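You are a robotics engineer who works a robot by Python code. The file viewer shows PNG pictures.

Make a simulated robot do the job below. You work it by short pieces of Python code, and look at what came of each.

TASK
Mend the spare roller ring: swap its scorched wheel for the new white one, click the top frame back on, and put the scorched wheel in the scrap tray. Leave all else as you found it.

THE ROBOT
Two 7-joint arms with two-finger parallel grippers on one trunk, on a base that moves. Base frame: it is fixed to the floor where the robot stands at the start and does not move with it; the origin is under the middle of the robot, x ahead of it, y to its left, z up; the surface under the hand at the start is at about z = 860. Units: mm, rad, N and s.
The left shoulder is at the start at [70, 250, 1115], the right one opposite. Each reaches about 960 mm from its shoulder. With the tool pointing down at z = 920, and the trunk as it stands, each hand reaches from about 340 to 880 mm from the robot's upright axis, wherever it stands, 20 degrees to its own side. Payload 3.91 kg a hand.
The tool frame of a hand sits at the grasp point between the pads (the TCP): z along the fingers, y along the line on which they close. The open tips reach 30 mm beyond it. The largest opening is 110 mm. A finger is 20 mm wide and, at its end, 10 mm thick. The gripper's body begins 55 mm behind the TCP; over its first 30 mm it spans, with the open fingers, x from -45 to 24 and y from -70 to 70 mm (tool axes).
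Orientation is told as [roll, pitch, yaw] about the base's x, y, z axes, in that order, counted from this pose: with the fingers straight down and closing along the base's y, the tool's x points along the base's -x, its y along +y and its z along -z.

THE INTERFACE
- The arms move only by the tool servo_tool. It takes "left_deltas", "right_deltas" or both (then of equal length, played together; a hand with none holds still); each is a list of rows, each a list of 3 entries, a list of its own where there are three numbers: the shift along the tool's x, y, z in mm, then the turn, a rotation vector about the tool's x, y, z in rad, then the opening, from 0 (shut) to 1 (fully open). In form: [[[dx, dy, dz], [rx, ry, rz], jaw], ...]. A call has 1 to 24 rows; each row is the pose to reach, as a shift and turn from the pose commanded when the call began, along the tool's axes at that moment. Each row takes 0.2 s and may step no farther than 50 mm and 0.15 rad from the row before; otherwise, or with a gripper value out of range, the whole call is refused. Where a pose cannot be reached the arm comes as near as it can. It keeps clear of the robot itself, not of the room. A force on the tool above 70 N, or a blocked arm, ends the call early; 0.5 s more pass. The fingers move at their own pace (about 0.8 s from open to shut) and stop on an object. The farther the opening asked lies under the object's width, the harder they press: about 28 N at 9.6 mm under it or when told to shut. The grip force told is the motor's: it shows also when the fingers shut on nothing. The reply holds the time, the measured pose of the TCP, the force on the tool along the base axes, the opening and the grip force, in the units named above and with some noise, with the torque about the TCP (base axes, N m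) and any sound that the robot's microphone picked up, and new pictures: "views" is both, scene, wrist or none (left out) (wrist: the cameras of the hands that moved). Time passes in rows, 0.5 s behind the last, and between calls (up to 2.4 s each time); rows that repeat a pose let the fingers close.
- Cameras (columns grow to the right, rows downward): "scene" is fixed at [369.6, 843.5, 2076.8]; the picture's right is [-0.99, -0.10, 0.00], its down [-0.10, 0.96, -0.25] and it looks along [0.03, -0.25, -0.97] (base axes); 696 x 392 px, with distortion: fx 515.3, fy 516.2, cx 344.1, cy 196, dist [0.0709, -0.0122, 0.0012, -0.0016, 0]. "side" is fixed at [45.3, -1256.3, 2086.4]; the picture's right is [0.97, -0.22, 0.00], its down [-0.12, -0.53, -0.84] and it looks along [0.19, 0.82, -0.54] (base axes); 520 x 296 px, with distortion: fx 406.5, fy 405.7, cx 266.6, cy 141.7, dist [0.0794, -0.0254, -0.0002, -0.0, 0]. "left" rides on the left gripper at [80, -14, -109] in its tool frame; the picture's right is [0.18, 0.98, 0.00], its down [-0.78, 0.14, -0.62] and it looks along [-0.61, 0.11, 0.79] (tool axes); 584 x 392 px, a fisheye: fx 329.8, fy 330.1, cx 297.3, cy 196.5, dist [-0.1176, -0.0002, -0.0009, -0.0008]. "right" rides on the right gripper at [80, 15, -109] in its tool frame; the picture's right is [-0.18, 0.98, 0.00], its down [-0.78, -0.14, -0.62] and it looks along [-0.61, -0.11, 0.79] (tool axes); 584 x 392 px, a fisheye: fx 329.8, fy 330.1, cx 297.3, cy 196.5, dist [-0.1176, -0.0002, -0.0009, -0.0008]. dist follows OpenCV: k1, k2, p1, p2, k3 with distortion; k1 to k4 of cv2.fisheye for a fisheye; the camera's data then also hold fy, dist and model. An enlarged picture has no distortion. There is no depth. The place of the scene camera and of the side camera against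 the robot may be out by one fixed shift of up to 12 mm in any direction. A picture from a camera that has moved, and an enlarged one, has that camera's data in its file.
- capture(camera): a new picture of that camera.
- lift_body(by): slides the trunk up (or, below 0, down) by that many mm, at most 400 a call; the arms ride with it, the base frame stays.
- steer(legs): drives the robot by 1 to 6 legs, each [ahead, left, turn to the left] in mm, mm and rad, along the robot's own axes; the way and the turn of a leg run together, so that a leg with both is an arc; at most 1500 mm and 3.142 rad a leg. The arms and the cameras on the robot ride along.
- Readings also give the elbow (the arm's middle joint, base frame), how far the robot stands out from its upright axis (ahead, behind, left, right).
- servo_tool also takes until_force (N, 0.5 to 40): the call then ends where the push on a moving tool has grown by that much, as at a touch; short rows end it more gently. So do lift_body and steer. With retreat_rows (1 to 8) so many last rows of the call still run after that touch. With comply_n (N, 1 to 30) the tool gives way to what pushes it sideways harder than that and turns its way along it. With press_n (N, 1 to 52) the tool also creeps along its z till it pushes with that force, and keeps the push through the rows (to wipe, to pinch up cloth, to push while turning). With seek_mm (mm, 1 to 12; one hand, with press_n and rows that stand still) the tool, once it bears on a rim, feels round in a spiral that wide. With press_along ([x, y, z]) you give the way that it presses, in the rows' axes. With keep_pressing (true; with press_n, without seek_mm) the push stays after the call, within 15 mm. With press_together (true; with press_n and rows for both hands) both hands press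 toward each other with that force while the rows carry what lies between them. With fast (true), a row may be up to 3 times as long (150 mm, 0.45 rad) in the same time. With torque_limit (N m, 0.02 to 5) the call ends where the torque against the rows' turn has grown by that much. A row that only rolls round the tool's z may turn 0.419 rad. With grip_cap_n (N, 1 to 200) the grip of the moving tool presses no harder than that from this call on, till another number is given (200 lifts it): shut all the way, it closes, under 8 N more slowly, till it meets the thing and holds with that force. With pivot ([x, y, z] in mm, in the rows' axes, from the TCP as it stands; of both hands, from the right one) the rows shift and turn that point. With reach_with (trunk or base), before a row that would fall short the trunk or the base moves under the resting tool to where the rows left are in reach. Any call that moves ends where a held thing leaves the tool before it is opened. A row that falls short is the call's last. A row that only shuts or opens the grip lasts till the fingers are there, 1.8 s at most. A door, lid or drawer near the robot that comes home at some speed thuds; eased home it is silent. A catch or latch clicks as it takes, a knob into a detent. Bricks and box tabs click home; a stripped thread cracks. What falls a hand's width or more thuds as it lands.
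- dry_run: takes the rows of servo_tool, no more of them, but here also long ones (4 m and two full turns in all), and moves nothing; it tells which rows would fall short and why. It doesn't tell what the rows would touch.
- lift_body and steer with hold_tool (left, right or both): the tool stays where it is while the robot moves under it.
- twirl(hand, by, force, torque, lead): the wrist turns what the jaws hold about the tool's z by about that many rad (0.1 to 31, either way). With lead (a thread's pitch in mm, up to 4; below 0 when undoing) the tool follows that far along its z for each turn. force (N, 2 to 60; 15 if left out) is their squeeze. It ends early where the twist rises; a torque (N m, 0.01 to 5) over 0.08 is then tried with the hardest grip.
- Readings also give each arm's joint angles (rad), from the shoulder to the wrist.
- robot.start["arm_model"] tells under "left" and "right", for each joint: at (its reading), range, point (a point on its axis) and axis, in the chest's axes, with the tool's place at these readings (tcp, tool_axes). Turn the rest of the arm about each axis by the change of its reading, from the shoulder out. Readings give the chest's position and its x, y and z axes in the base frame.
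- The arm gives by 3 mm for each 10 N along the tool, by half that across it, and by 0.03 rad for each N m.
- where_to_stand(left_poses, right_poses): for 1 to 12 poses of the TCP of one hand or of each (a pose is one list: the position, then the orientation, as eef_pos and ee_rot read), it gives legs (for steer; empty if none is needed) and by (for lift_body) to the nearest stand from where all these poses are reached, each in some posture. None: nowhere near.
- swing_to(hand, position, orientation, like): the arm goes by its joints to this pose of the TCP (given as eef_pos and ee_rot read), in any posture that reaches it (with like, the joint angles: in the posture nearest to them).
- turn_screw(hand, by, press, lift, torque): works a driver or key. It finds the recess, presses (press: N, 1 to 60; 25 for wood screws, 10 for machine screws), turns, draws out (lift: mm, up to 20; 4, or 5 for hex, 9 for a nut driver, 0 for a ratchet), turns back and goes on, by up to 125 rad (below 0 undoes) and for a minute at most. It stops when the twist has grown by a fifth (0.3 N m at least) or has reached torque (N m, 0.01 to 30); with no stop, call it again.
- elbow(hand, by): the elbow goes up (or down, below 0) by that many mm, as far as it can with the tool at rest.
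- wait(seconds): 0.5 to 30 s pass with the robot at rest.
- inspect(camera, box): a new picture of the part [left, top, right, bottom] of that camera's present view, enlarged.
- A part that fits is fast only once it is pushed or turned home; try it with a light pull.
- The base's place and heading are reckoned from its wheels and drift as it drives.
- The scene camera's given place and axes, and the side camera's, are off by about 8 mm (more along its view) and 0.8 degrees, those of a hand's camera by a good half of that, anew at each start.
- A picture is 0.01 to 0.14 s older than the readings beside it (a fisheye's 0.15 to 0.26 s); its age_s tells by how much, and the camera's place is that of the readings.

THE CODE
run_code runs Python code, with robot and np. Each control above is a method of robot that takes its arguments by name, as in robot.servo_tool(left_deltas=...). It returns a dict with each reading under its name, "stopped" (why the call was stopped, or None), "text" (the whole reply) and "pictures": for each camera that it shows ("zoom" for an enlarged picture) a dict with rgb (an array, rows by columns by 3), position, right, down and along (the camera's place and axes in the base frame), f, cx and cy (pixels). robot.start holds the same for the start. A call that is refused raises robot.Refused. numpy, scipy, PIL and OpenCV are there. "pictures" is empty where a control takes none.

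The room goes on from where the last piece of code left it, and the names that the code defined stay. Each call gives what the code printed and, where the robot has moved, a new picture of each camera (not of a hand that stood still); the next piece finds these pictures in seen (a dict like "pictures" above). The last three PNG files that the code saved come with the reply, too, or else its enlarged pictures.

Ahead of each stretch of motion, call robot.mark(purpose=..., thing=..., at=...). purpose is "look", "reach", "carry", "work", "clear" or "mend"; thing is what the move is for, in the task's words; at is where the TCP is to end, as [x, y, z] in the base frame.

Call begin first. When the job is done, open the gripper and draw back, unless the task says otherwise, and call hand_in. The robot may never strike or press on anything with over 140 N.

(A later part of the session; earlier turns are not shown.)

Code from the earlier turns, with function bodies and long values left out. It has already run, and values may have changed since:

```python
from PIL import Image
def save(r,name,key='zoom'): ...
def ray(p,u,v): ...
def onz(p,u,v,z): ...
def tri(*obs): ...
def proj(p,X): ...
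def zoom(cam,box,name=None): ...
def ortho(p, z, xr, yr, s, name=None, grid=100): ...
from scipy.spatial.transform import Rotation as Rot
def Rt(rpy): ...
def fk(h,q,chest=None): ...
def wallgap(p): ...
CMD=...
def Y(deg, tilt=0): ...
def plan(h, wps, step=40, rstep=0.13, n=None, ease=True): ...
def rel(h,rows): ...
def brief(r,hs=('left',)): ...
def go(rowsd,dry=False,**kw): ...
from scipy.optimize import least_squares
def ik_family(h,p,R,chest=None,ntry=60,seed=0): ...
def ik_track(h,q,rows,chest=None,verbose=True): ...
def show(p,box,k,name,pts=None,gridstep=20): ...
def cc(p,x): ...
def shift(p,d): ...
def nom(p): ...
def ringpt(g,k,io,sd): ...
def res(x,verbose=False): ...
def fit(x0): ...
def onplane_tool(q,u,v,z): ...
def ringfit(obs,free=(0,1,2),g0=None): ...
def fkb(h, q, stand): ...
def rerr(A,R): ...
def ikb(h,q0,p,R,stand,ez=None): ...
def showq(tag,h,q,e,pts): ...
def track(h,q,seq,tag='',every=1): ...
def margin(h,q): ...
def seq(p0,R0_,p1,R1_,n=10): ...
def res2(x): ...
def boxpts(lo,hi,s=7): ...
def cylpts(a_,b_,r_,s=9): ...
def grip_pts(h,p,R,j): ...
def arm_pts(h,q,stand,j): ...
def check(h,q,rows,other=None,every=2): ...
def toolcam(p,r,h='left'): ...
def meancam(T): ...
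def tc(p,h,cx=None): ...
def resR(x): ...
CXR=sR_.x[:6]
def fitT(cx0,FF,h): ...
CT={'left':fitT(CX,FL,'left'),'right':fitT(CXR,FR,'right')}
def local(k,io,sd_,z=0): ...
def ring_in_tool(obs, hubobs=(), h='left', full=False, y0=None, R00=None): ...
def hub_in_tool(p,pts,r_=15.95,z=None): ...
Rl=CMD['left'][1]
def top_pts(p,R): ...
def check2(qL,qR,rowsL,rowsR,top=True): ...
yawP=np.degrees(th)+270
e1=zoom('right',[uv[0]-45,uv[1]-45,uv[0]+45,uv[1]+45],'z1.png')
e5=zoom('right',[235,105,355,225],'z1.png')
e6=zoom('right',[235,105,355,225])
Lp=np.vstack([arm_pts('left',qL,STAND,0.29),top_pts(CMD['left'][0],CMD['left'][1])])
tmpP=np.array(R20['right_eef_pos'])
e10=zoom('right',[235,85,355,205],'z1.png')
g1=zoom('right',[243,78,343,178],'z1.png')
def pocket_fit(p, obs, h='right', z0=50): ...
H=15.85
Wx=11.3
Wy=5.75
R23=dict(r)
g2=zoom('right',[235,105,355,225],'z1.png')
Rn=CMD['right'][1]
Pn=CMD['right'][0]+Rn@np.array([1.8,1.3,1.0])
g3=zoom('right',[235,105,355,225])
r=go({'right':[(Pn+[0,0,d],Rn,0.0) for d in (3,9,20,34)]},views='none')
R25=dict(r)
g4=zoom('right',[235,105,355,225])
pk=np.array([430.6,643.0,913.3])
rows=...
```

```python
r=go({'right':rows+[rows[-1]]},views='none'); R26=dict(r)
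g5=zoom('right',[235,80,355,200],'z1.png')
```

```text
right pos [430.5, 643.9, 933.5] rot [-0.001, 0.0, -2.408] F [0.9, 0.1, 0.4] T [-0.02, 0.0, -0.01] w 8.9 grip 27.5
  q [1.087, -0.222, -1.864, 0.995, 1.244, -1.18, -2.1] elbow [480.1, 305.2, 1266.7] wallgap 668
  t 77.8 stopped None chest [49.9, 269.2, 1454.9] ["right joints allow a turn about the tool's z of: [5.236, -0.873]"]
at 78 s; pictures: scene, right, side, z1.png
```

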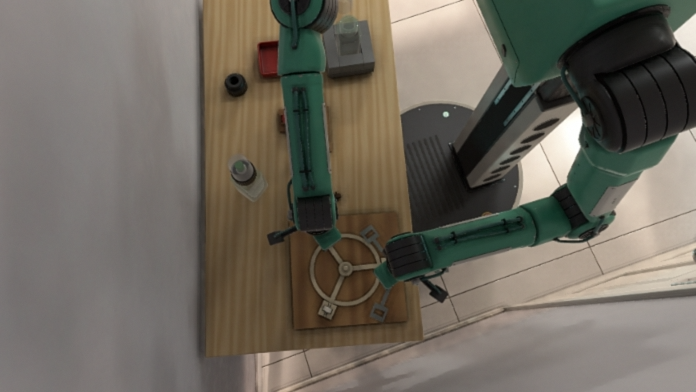

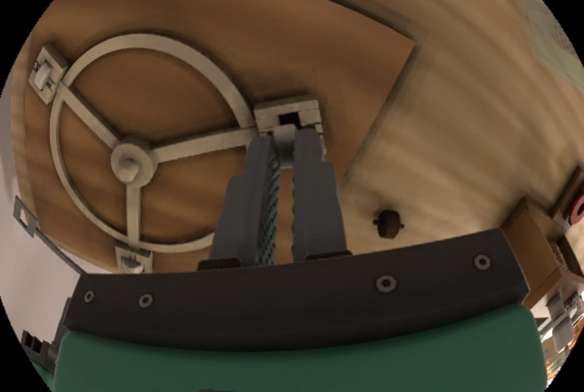

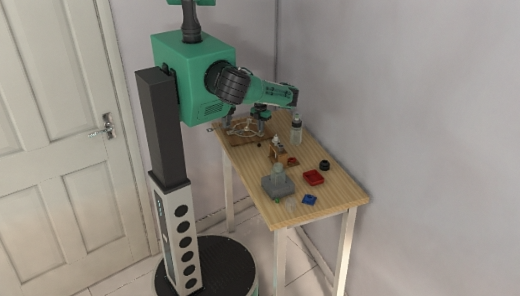

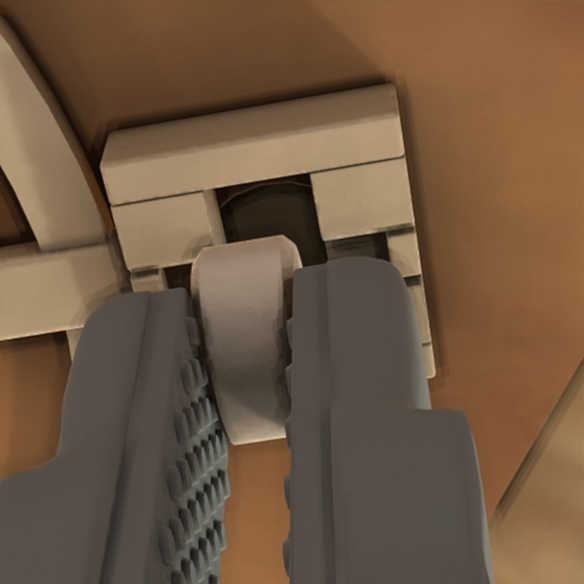

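```python
y=pocket_fit(g5,[(H,-H,101,168),(H,H,399,116),(Wx,-H,111,206),(Wx,H,404,156),(Wx,-Wy,214,188),(Wx,Wy,310,172),(-H,H,436,376),(-Wx,H,432,343)],z0=52)
Rr=CMD['right'][1]; P0=CMD['right'][0].copy(); Rn=Rr@Rot.from_rotvec([0,0,y[3]]).as_matrix()
d=np.array([y[0]-0.2,y[1]-0.1,0])
rows=[(P0+Rr@(d+[0,0,z]),Rn,0.0) for z in (3,6,y[2]-32-11.5,y[2]-32-11.5)]
r=go({'right':rows},views='none'); R27=dict(r)
g6=zoom('right',[235,80,355,200],'z1.png')
```

```text
pocket in tool [-1.64  1.31 51.8 ] deg 0.0 rms px 2.5
right pos [430.1, 640.3, 924.0] rot [0.001, 0.002, -2.408] F [0.5, -0.3, 3.2] T [-0.01, -0.02, -0.04] w 8.9 grip 28.1
  q [1.075, -0.223, -1.869, 0.984, 1.236, -1.169, -2.105] elbow [476.3, 300.7, 1266.6] wallgap 670
  t 78.6 stopped None chest [49.8, 269.1, 1455.0] ["right joints allow a turn about the tool's z of: [5.236, -0.873]"]
at 79 s; pictures: scene, right, side, z1.png
```

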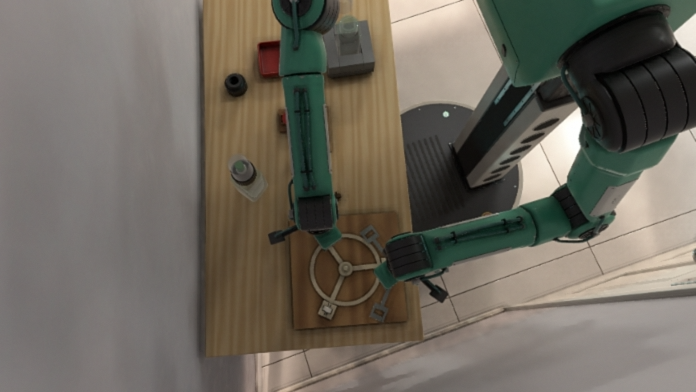

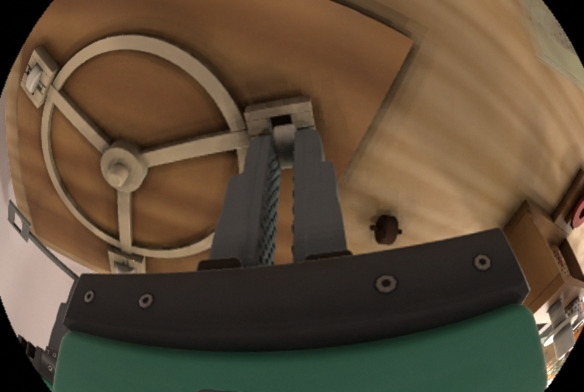

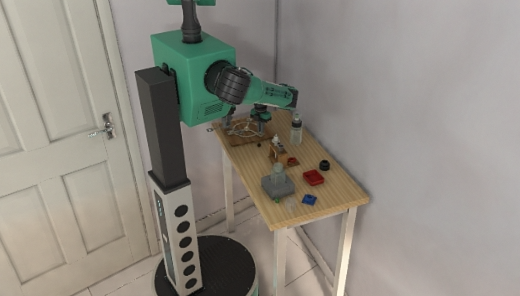

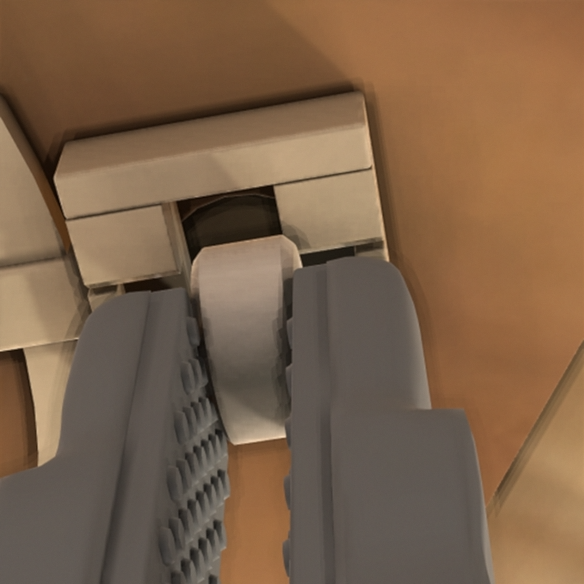

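```python
y=pocket_fit(g6,[(H,-H,55,180),(H,H,365,125),(Wx,-H,65,219),(Wx,H,372,167),(Wx,-Wy,161,204),(Wx,Wy,272,185)],z0=42)
print(g5['position'],g6['position'],Rr.T@(g6['position']-g5['position']),Rr.T@(CMD['right'][0]-P0))
for p,uv in ((g5,(101,168)),(g6,(55,180)),(e1,(57,140)),(e5,(47,111)),(e6,(53,107))): print(onz(cc(p,CXR),*uv,881.5).round(1))
```

```text
pocket in tool [ 1.25 -2.15 43.49] deg -0.12 rms px 0.8
[ 500.1  687.1 1042.8] [ 499.8  683.6 1035.1] [-2.572  2.393  7.7  ] [-1.839  1.205  8.304]
[430.7 664.7 881.5]
[430.7 665.6 881.5]
[431.1 665.9 881.5]
[430.7 664.5 881.5]
[432.3 665.4 881.5]
at 79 s; pictures: none, as the robot has not moved
```

```python
Rr=CMD['right'][1]; P0=CMD['right'][0].copy()
d=np.array([1.0,-2.2,0])
rows=[(P0+Rr@(d*0.2+[0,0,-2.5]),Rr,0.0),(P0+Rr@(d+[0,0,-2.5]),Rr,0.0),(P0+Rr@(d+[0,0,0.5]),Rr,0.0),(P0+Rr@(d+[0,0,1.5]),Rr,0.0)]
r=go({'right':rows},views='none'); R28=dict(r)
g7=zoom('right',[235,80,355,200],'z1.png')
```

```text
right pos [429.1, 641.9, 922.1] rot [-0.001, 0.0, -2.406] F [-0.4, 0.1, 0.5] T [0.02, -0.03, -0.03] w 8.9 grip 28.0
  q [1.07, -0.229, -1.868, 0.97, 1.236, -1.168, -2.11] elbow [474.5, 303.3, 1266.4] wallgap 667
  t 79.7 stopped None chest [49.9, 269.4, 1454.9] ["right joints allow a turn about the tool's z of: [5.236, -0.873]"]
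at 80 s; pictures: scene, side, z1.png
```

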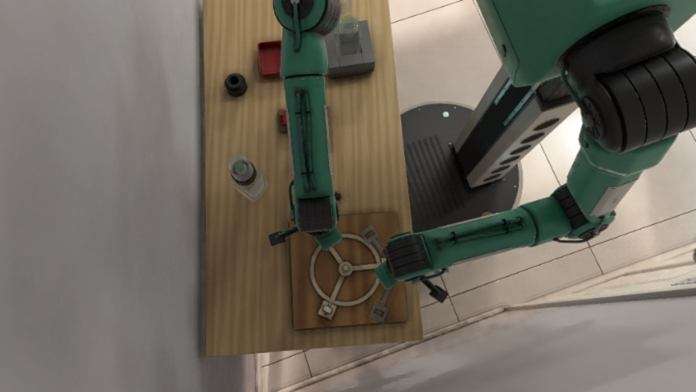

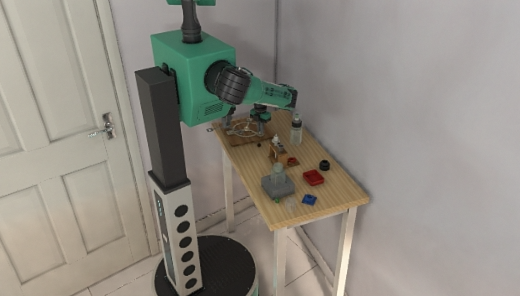

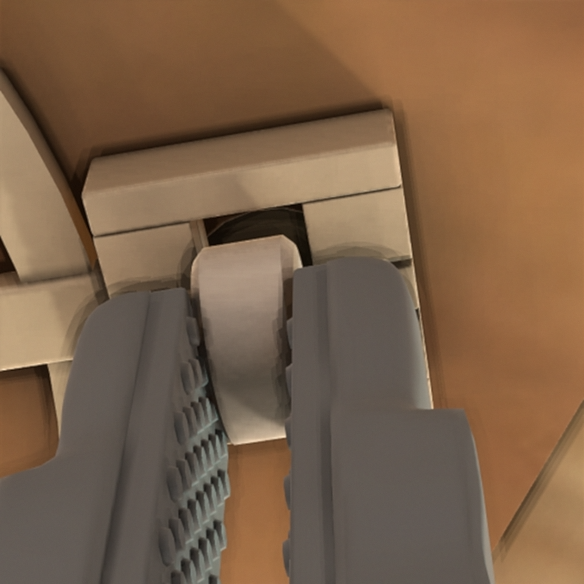

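```python
y=pocket_fit(g7,[(H,-H,83,197),(H,H,396,144),(Wx,-H,93,238),(Wx,H,401,186),(Wx,-Wy,190,222),(Wx,Wy,302,203)],z0=41)
if abs(y[0]-0.2)<1.3 and abs(y[1])<1.0:
    P0=CMD['right'][0].copy(); d=np.array([y[0]-0.2,y[1]-0.1,0])*0.7; D=y[2]-32.6
    rows=[(P0+Rr@(d+[0,0,z]),Rr,0.0) for z in (1.5,3.5,5.5,D-1.5,D-0.7,D,D+0.6)]
    r=go({'right':rows},views='none',until_force=4); R29=dict(r)
    g8=zoom('right',[235,105,355,225],'z1.png')
```

```text
pocket in tool [-0.44  0.53 41.75] deg 0.03 rms px 0.5
right pos [428.5, 641.3, 913.2] rot [-0.001, 0.0, -2.408] F [-1.4, -0.2, -0.6] T [0.01, -0.01, -0.01] w 8.9 grip 28.1
  q [1.052, -0.236, -1.871, 0.944, 1.23, -1.155, -2.122] elbow [467.2, 303.6, 1258.4] wallgap 664
  t 81.3 stopped None chest [49.7, 269.4, 1454.9] ["right joints allow a turn about the tool's z of: [5.236, -0.873]"]
at 81 s; pictures: scene, right, side, z1.png
```

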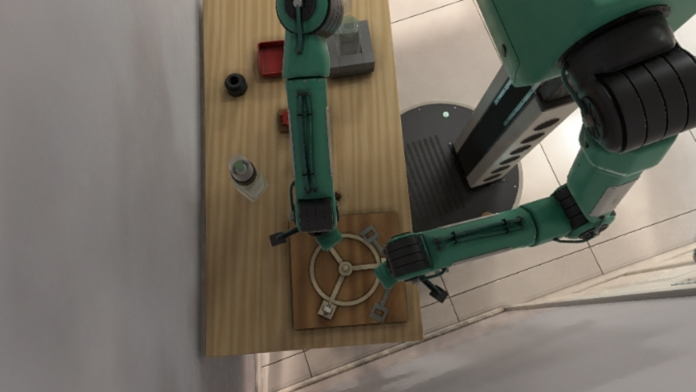

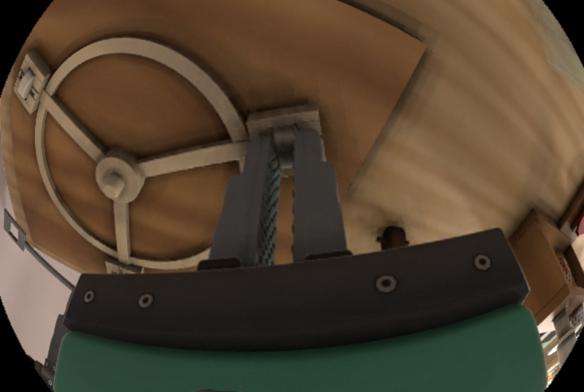

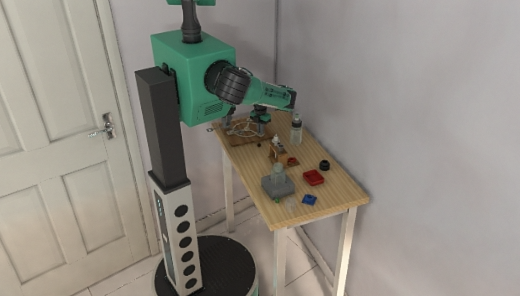

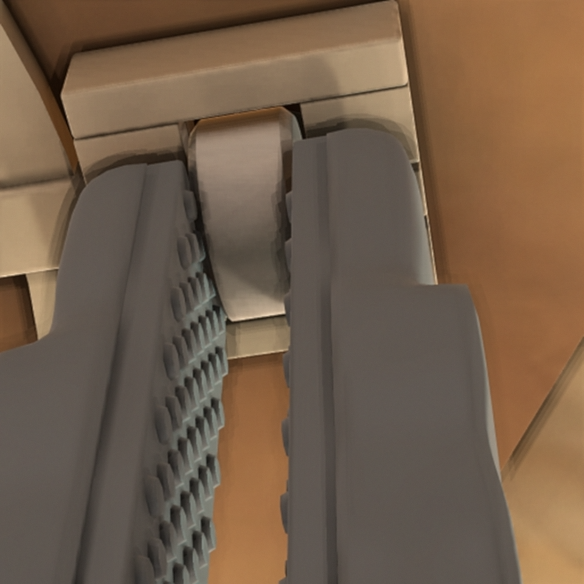

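```python
y=pocket_fit(g8,[(H,-H,61,96),(H,H,403,37),(Wx,-H,72,139),(Wx,H,408,84),(Wx,-Wy,178,122),(Wx,Wy,298,102)],z0=32)
P0=CMD['right'][0].copy()
robot.mark(purpose='clear',thing='new white wheel',at=(P0+[0,0,28]).round().tolist())
r=go({'right':[(P0,Rr,0.14),(P0,Rr,0.2),(P0+[0,0,7],Rr,0.26),(P0+[0,0,20],Rr,0.28),(P0+[0,0,28],Rr,0.28)]},views='none'); R30=dict(r)
g9=zoom('right',[248,82,338,172],'z1.png'); g10=zoom('right',[360,190,430,260],'z2.png'); zoom('side',[228,112,272,145],'z3.png');
```

```text
pocket in tool [ 1.4   0.66 31.61] deg -0.0 rms px 0.9
right pos [426.7, 640.9, 941.1] rot [0.004, 0.0, -2.405] F [1.2, -0.4, -0.4] T [0.02, -0.02, 0.01] w 31.3 grip 0.1
  q [1.11, -0.215, -1.868, 1.031, 1.257, -1.194, -2.079] elbow [484.6, 302.5, 1275.4] wallgap 672
  t 83.4 stopped None chest [49.1, 269.4, 1452.3] ["right joints allow a turn about the tool's z of: [5.236, -0.873]"]
at 83 s; pictures: scene, right, side, z1.png, z2.png, z3.png
```

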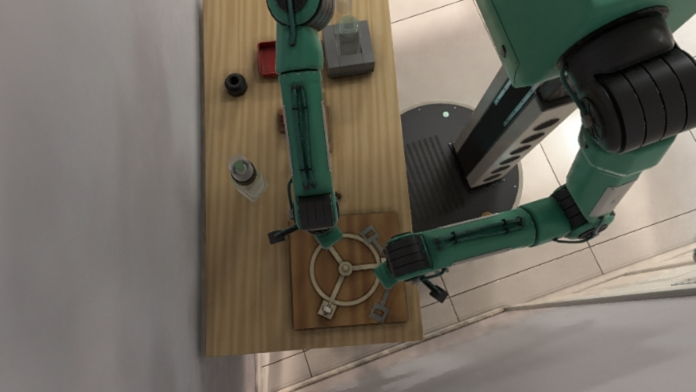

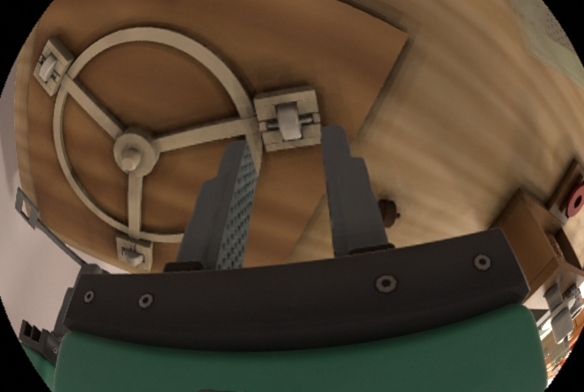

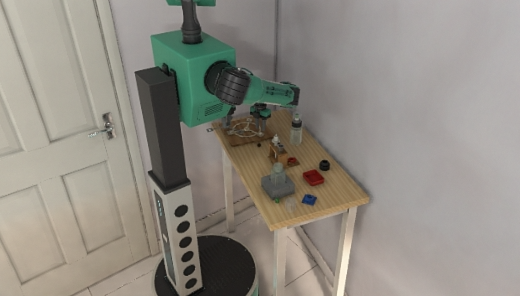

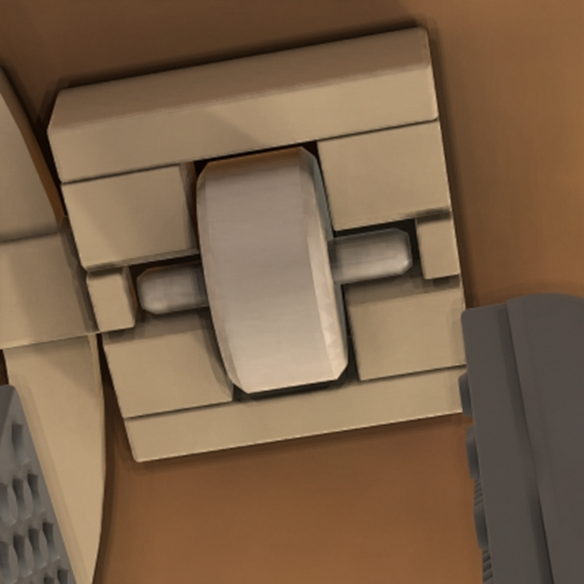

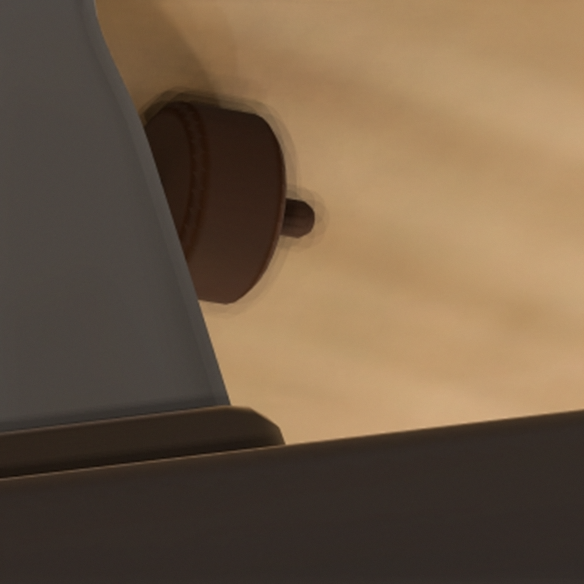

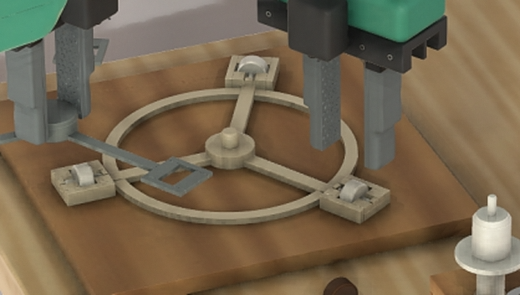

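```python
CMD['right'][0]=CMD['right'][0]+0.6*(np.array(R30['right_eef_pos'])-CMD['right'][0])
rr=plan('right',[((410,580,942),Y(206),0.28),(tmpP+[0,0,24],Y(200),0.26)],n=7)
seatP=np.array([363.6,716.6,915.0])
print(CMD['left'][0],R30['left_eef_pos'])
CMD['left'][0]=CMD['left'][0]+0.6*(np.array(R30['left_eef_pos'])-CMD['left'][0])
hold=tuple(CMD['left'])
rl=plan('left',[(seatP+[-25,-1,24],Rl,0.0),(seatP+[0,0,17],Rl,0.0)],n=8)
rowsL=[hold]*2+rl+[rl[-1]]; rowsR=rr+[rr[-1]]*(len(rowsL)-len(rr))
check2(np.array(R30['left_joint angles']),np.array(R30['right_joint angles']),rowsL,rowsR)
```

```text
[252. 712. 943.] [248.8, 710.1, 942.4]
[(0, 47, 61), (1, 47, 56), (2, 50, 45), (3, 55, 37), (4, 58, 36), (5, 55, 41), (6, 49, 43), (7, 41, 44), (8, 37, 49), (9, 36, 52), (10, 36, 52)]
{'tall': (50, 10), 'rack': (41, 10), 'bottle': (184, 6), 'cup': (999, 0), 'cap': (999, 0)}
L [ 0.06  0.14 -0.05  1.75  0.14 -1.8  -1.19] [  22.  587. 1058.] 218 0.0 R [ 1.08  0.01 -1.89  1.4   1.11 -1.2  -1.5 ] [ 526.  226. 1259.] 0.0
at 83 s; pictures: none, as the robot has not moved
```

```python
robot.mark(purpose='carry',thing='top frame',at=[364,717,915])
r=go({'left':rowsL,'right':rowsR},views='none'); R31=dict(r)
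k1=zoom('left',[100,0,200,95]); k2=zoom('left',[415,45,508,142])
Image.fromarray(np.hstack([k1['rgb'],k2['rgb']]).astype(np.uint8)).save('z1.png')
k3=zoom('left',[240,80,350,190],'z2.png'); k4=zoom('right',[15,25,165,215],'z3.png')
```

```text
left pos [363.5, 715.8, 931.5] rot [-0.004, 0.007, -0.832] F [-0.7, 1.1, -0.2] T [0.0, 0.0, -0.02] w 30.5 grip 28.2
  q [0.045, 0.14, -0.051, 1.765, 0.14, -1.805, -1.178] elbow [21.0, 588.8, 1058.5] wallgap 216
right pos [406.0, 547.7, 927.7] rot [0.003, -0.001, -2.793] F [-0.1, 0.2, -0.7] T [-0.03, -0.04, 0.0] w 28.3 grip 0.1
  q [1.087, 0.005, -1.902, 1.408, 1.11, -1.203, -1.491] elbow [524.2, 225.4, 1261.5] wallgap 759
  t 86.1 stopped None chest [50.4, 269.3, 1453.2] ["left joints allow a turn about the tool's z of: [2.443, -1.222]", "right joints allow a turn about the tool's z of: [5.061, -1.571]"]
at 86 s; pictures: scene, right, left, side, z1.png, z2.png, z3.png
```

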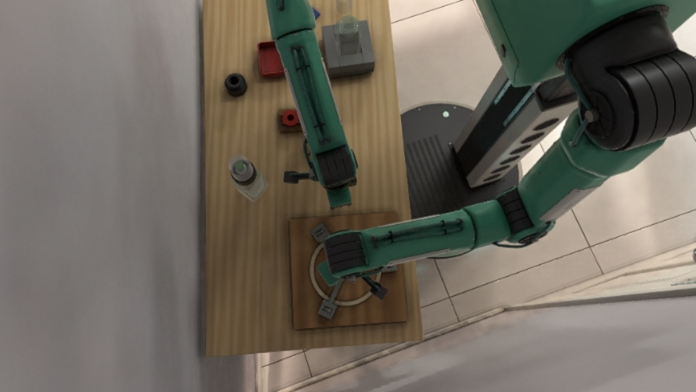

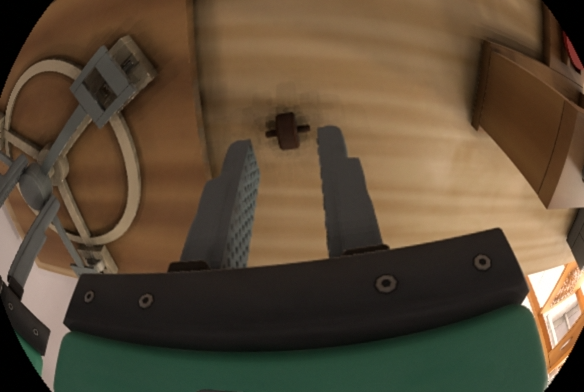

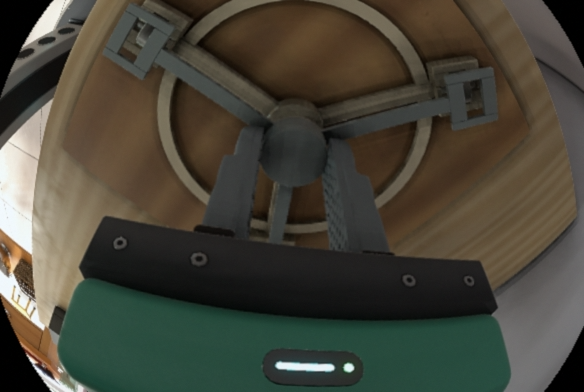

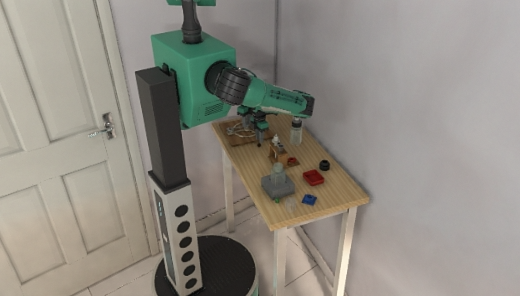

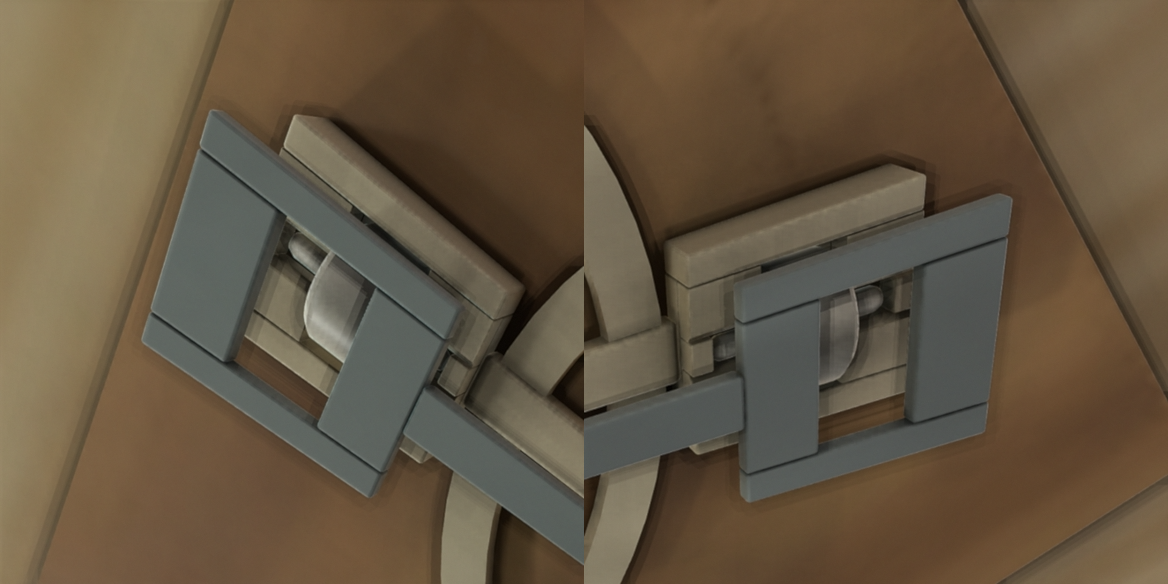

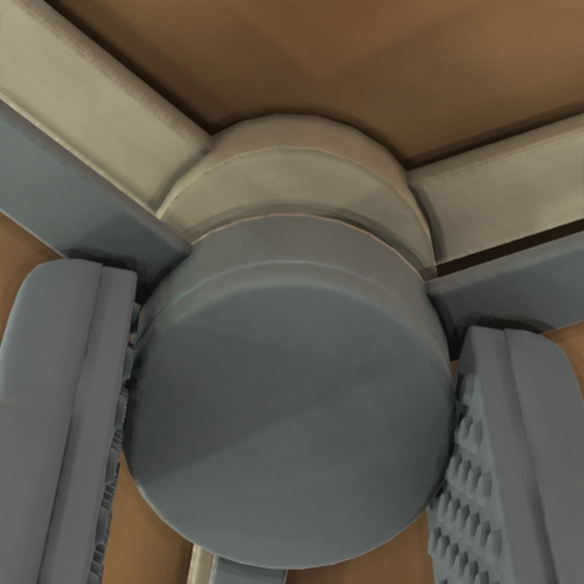

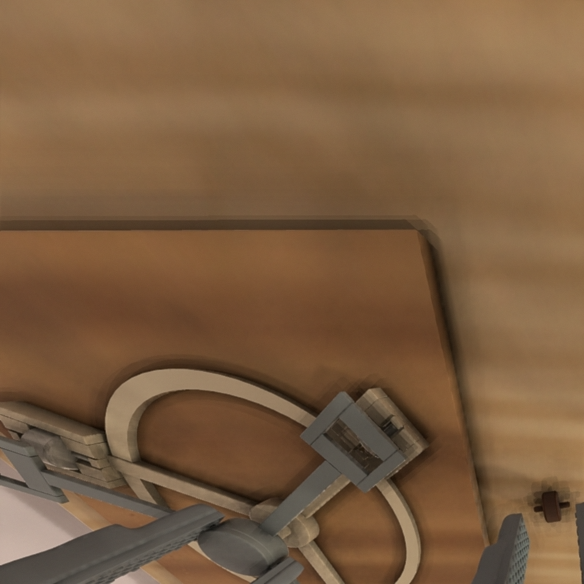

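```python
def loc(k,rad,tan,z=0):
    a_=k*2*np.pi/3; e=np.array([np.cos(a_),np.sin(a_),0]); t=np.array([-e[1],e[0],0]); return e*rad+t*tan+[0,0,z]
RI,RO=84.1,115.8
top=[(k1,loc(2,RO,-H),213,109),(k1,loc(2,RI,-H),461,306),(k1,loc(2,RI,H),371,497),(k1,loc(2,RO,H),142,341),(k1,loc(2,RO,-Wx),199,147),(k1,loc(2,RI,-Wx),447,342),(k1,loc(2,RO,Wx),150,311),(k1,loc(2,RI,Wx),385,473),
     (k2,loc(1,RI,H),151,289),(k2,loc(1,RO,H),429,199),(k2,loc(1,RO,-H),401,432),(k2,loc(1,RI,-H),163,502),(k2,loc(1,RI,Wx),157,324),(k2,loc(1,RO,Wx),425,236)]
low=[(k1,loc(2,RO,-H),295,115),(k1,loc(2,RO,-Wx),281,149),(k1,loc(2,RI,-Wx),495,320),(k1,loc(2,RI,-H),507,291),(k1,loc(2,RI,H),419,462),
     (k2,loc(1,RI,H),103,261),(k2,loc(1,RO,H),342,176),(k2,loc(1,RI,Wx),105,289),(k2,loc(1,RO,Wx),340,210),(k2,loc(1,RI,-H),113,455)]
yt=ring_in_tool(top); ring_in_tool(top,full=True); yl=ring_in_tool(low); ring_in_tool(low,full=True)
q=tc(k3,'left',CT['left'])
P=np.array([onplane_tool(q,u,v,yl[2]) for u,v in ((160,213),(215,165),(290,146),(350,160),(400,195),(430,240))])[:,:2]
print('lower hub',least_squares(lambda c_:np.hypot(*(P-c_).T)-16,[0,0]).x)
P=np.array([onplane_tool(q,u,v,yt[2]+3) for u,v in ((191,243),(240,220),(290,213),(340,221),(390,246),(424,279))])[:,:2]
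print('top hub',least_squares(lambda c_:np.hypot(*(P-c_).T)-16,[0,0]).x)
```

```text
t [ 0.71  0.1  31.75] rot deg [ 0.13  0.09 -0.22] rms 1.49
t [ 0.7   0.07 31.92] rot deg [ 0.16  0.26 -0.22] rms 1.47
t [ 0.54  0.09 50.42] rot deg [ 0.22 -0.02 -0.56] rms 1.08
t [ 0.54 -0.02 50.34] rot deg [ 0.42 -0.15 -0.54] rms 1.03
lower hub [ 0.551 -0.075]
top hub [0.385 0.104]
at 86 s; pictures: none, as the robot has not moved
```

```python
Rl=CMD['left'][1]; P0=CMD['left'][0].copy(); Rl2=Rot.from_rotvec([0,0,np.radians(-0.33)]).as_matrix()@Rl
rows=[(P0+[0,0,-z],Rl2,0.0) for z in (2.5,5,7,9,11,13,14.5,15.5,16.5)]
r=go({'left':rows},views='none',until_force=6); R32=dict(r)
k5=zoom('left',[100,0,190,90]); k6=zoom('left',[428,60,508,142])
Image.fromarray(np.hstack([k5['rgb'],k6['rgb']]).astype(np.uint8)).save('z1.png')
k7=zoom('left',[225,105,370,225],'z2.png'); k8=zoom('right',[65,28,165,128],'z3.png')
```

```text
left pos [363.7, 717.1, 916.0] rot [-0.007, 0.005, -0.841] F [0.2, 1.0, -0.1] T [-0.02, -0.04, 0.02] w 30.5 grip 28.7
  q [0.038, 0.141, -0.058, 1.728, 0.143, -1.763, -1.187] elbow [19.3, 588.8, 1058.5] wallgap 215
  t 88.1 stopped None chest [50.5, 269.3, 1453.2] ["left joints allow a turn about the tool's z of: [2.443, -1.222]"]
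at 88 s; pictures: scene, left, side, z1.png, z2.png, z3.png
```

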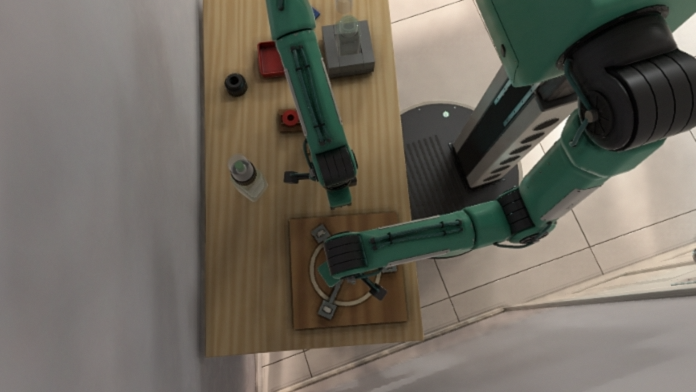

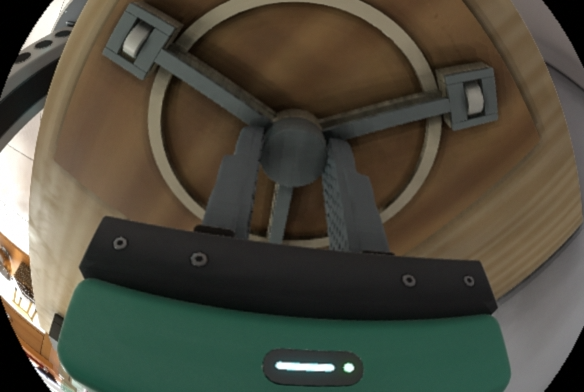

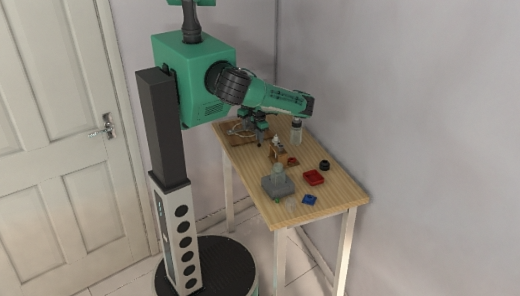

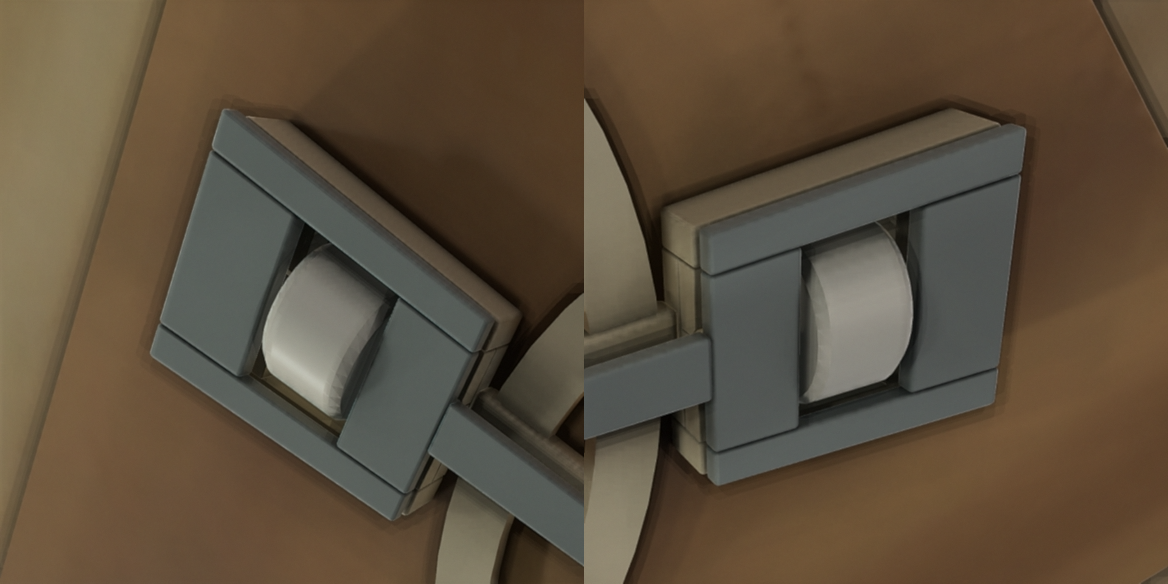

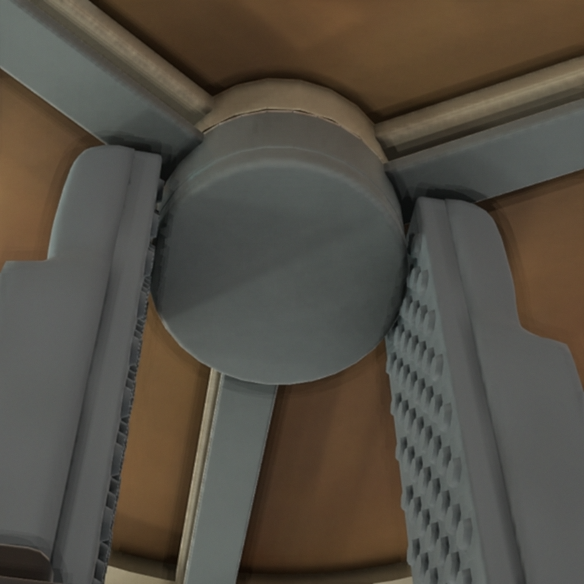

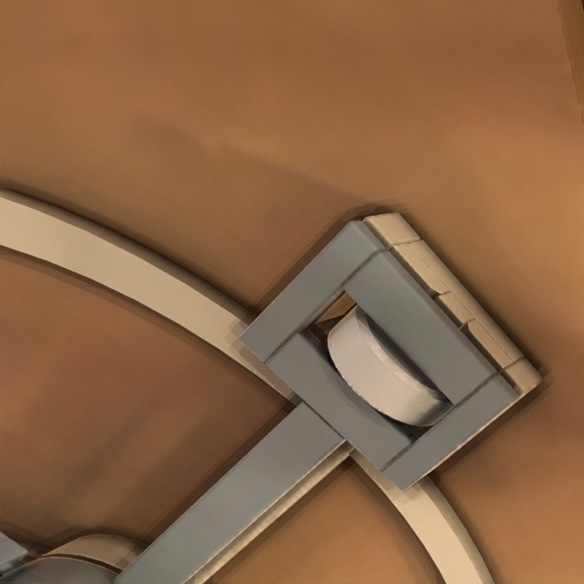

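```python
robot.mark(purpose='work',thing='top frame',at=[364,717,914])
P0=CMD['left'][0].copy()
rows=[(P0+[0,0,-z],Rl2,0.0) for z in (1,2,3,4,5,6,7,8)]
r=go({'left':rows},views='none',until_force=20); R33=dict(r)
k5=zoom('left',[100,0,190,90]); k6=zoom('left',[428,60,508,142])
Image.fromarray(np.hstack([k5['rgb'],k6['rgb']]).astype(np.uint8)).save('z1.png')
k7=zoom('left',[225,105,370,225],'z2.png'); k8=zoom('right',[65,28,165,128],'z3.png')
```

```text
left pos [365.3, 717.5, 915.2] rot [-0.003, 0.008, -0.843] F [0.2, 0.3, -0.9] T [-0.01, -0.01, -0.03] w 30.5 grip 28.0
  q [0.04, 0.145, -0.061, 1.726, 0.143, -1.761, -1.183] elbow [16.4, 589.5, 1057.0] wallgap 213
  t 90.4 stopped stopped in row 8 (left hand): the force on the tool changed by as much as was asked; the commanded pose now lies on the row's line, as far along as the tool got chest [50.9, 269.6, 1453.0] ["left joints allow a turn about the tool's z of: [2.443, -1.222]", 'heard: snap', "stopped in row 8 (left hand): the force on the tool changed by as much as was asked; the commanded pose now lies on the row's line, as far along as the tool got"]
at 91 s; pictures: scene, side, z1.png, z2.png, z3.png
```

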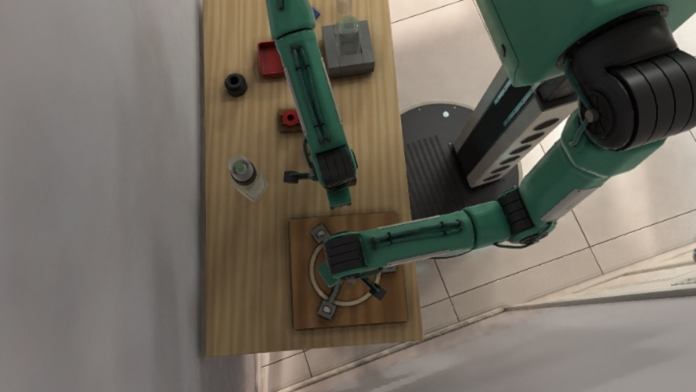

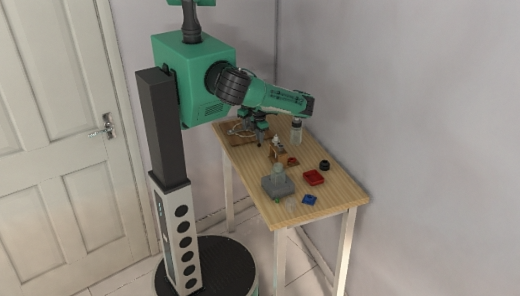

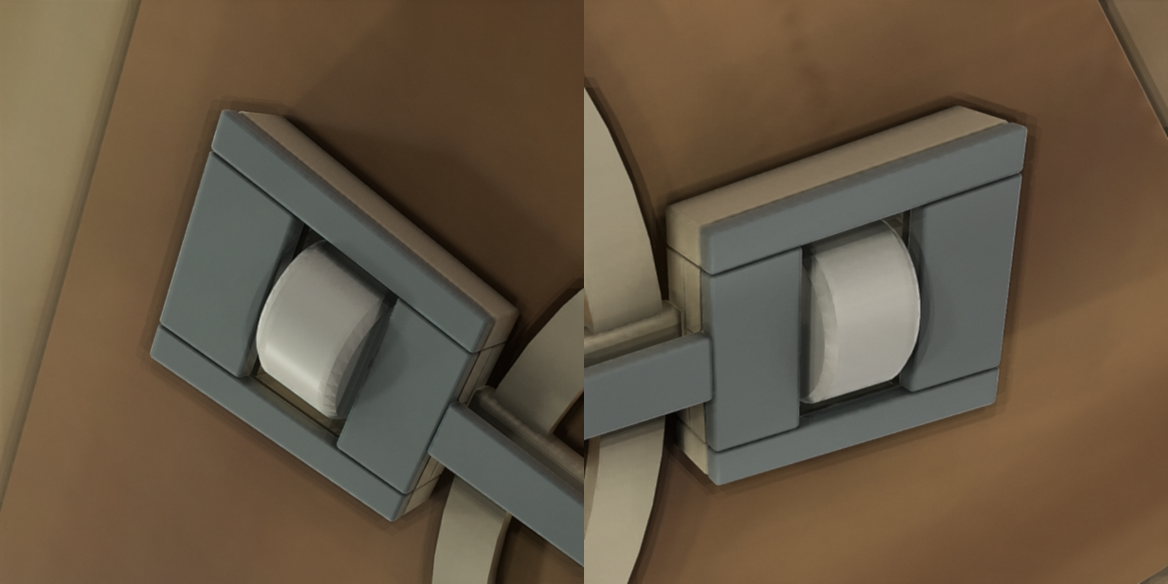

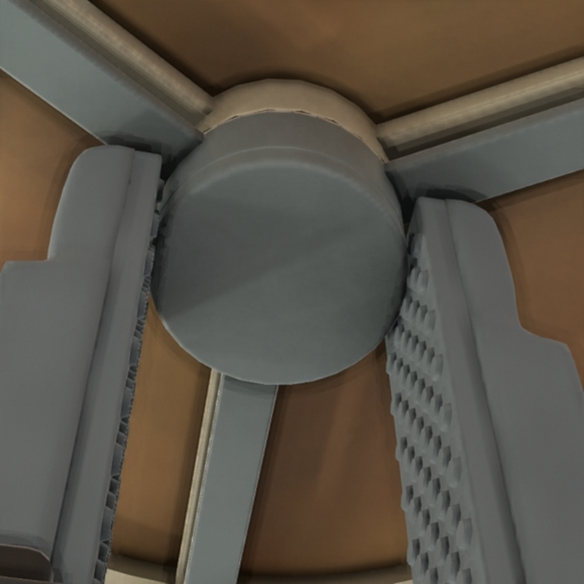

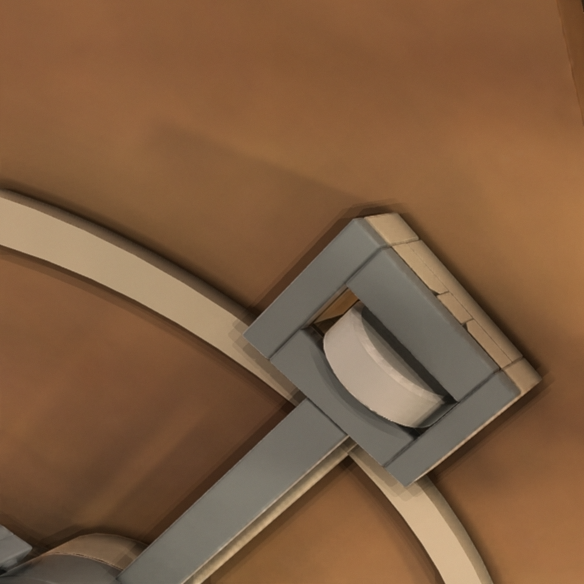

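```python
CMD['left'][1]=Rl2; P0=CMD['left'][0].copy()
r=go({'left':[(P0+[0,0,z],Rl2,0.0) for z in (2,3.5,3.5)]},views='none'); R34=dict(r)
k9=zoom('left',[100,0,190,90]); k10=zoom('left',[428,60,508,142])
Image.fromarray(np.hstack([k9['rgb'],k10['rgb']]).astype(np.uint8)).save('z1.png')
k11=zoom('right',[65,28,165,128],'z2.png'); m1=zoom('right',[235,85,355,205],'z3.png')
```

```text
left pos [363.8, 717.7, 917.9] rot [-0.008, 0.005, -0.842] F [-0.2, -0.2, -0.4] T [0.01, -0.03, 0.02] w 30.5 grip 28.2
  q [0.04, 0.145, -0.059, 1.735, 0.147, -1.77, -1.183] elbow [15.7, 588.6, 1057.8] wallgap 214
  t 91.3 stopped None chest [50.5, 269.4, 1453.2] ["left joints allow a turn about the tool's z of: [2.443, -1.222]"]
at 91 s; pictures: scene, left, side, z1.png, z2.png, z3.png
```

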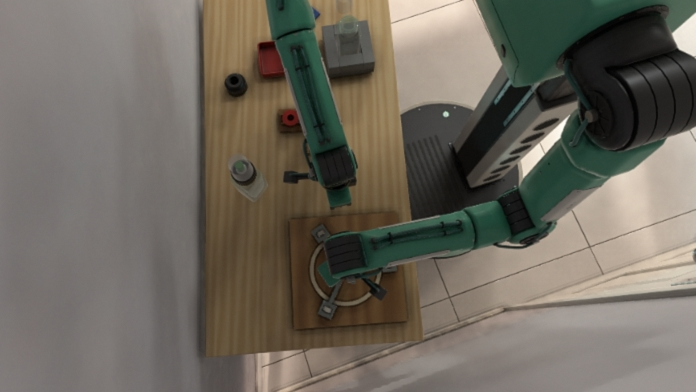

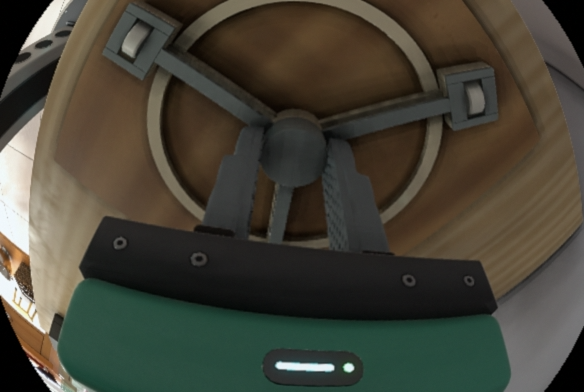

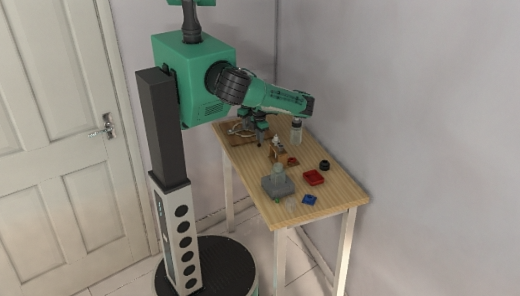

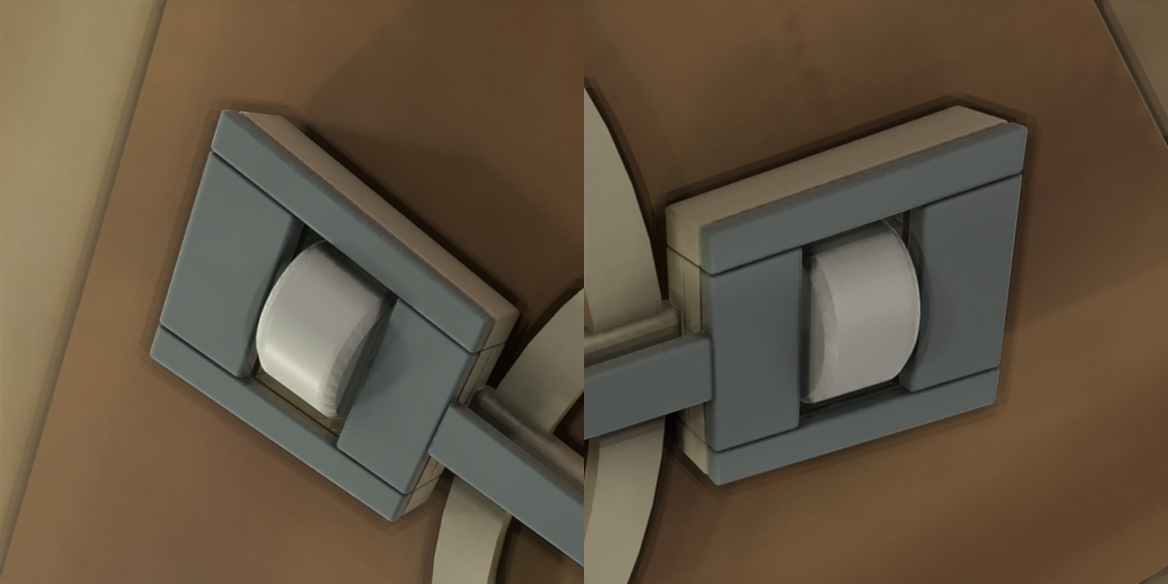

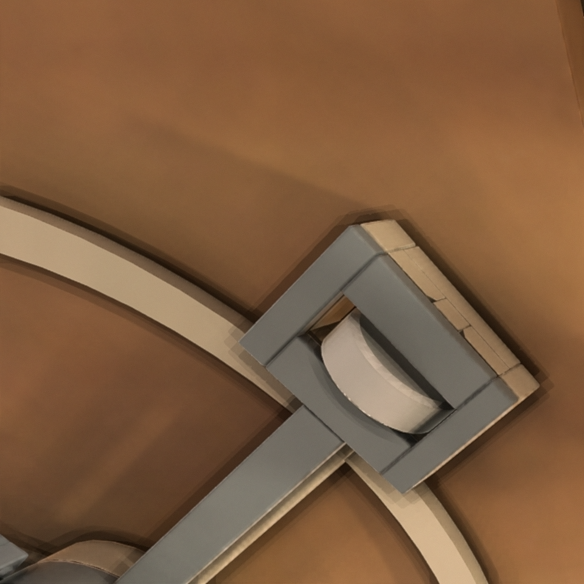

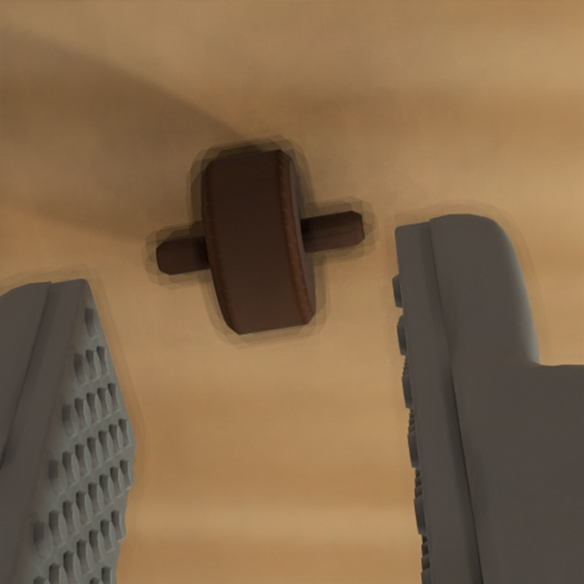

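```python
q=tc(m1,'right',CT['right'])
for z in (55,57,59):
    E=np.array([onplane_tool(q,u,v,z) for u,v in ((157,258),(363,227))]); print(z,E.mean(0).round(1),np.linalg.norm(E[1]-E[0]).round(1),np.degrees(np.arctan2(-(E[1]-E[0])[0],(E[1]-E[0])[1])).round(1))
E=np.array([onplane_tool(q,u,v,57) for u,v in ((157,258),(363,227))]); w=E.mean(0)
q0=tc(e10,'right',CT['right']); print('at release',np.array([onplane_tool(q0,u,v,57.5) for u,v in ((139,238),(350,205))]).round(1))
Pl=CMD['left'][0].copy(); seat=Pl-[0,0,3.3]
rowsL=[(seat+[0,0,1],Rl2,0.0),(seat,Rl2,0.0),(seat,Rl2,0.36),(seat,Rl2,0.42),(seat+[0,0,10],Rl2,0.46)]
sv=CMD['left']; CMD['left']=list(rowsL[-1])
ax=np.array([np.sin(np.radians(22)),-np.cos(np.radians(22)),0]); Rend=Rot.from_rotvec(ax*np.radians(16)).as_matrix()@Rl2; print(Rend[:,2])
rowsL+=plan('left',[((352,712,970),None,0.7),((322,700,1015),Rend,1.0)],step=25); CMD['left']=sv
Rr=CMD['right'][1]; P0=CMD['right'][0].copy(); d=np.array([w[0],w[1],0])
rr=[(P0+Rr@(d*f+[0,0,z]),Rr,j) for f,z,j in ((0.5,6,0.24),(1,14,0.2),(1,20,0.18),(1,22.8,0.18))]
rowsR=[tuple(CMD['right'])]*(len(rowsL)-5)+rr+[rr[-1]]; print(len(rowsL))
check2(np.array(R34['left_joint angles']),np.array(R34['right_joint angles']),rowsL,rowsR,top=False)
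go({'left':rowsL,'right':rowsR},dry=True)
```

```text
55 [-1.9 -0.9 55. ] 23.6 0.8
57 [-2.9 -1.1 57. ] 23.9 0.8
59 [-3.8 -1.4 59. ] 24.2 0.8
at release [[ -0.1 -14.6  57.5]
 [ -0.3   9.8  57.5]]
[ 0.256  0.103 -0.961]
10
[(0, 36, None), (1, 36, None), (2, 36, None), (3, 36, None), (4, 36, None), (5, 36, None), (6, 35, None), (7, 37, None), (8, 50, None), (9, 56, None)]
{'tall': (47, 9), 'rack': (37, 7), 'bottle': (173, 9), 'cup': (999, 0), 'cap': (999, 0)}
L [-0.14  0.16  0.    2.15  0.16 -1.73 -1.18] [ -50.  565. 1059.] 207 0.0 R [ 1.05 -0.01 -1.92  1.35  1.1  -1.17 -1.51] [ 517.  230. 1249.] 0.0
every row is in reach
at 91 s; pictures: scene, side
```

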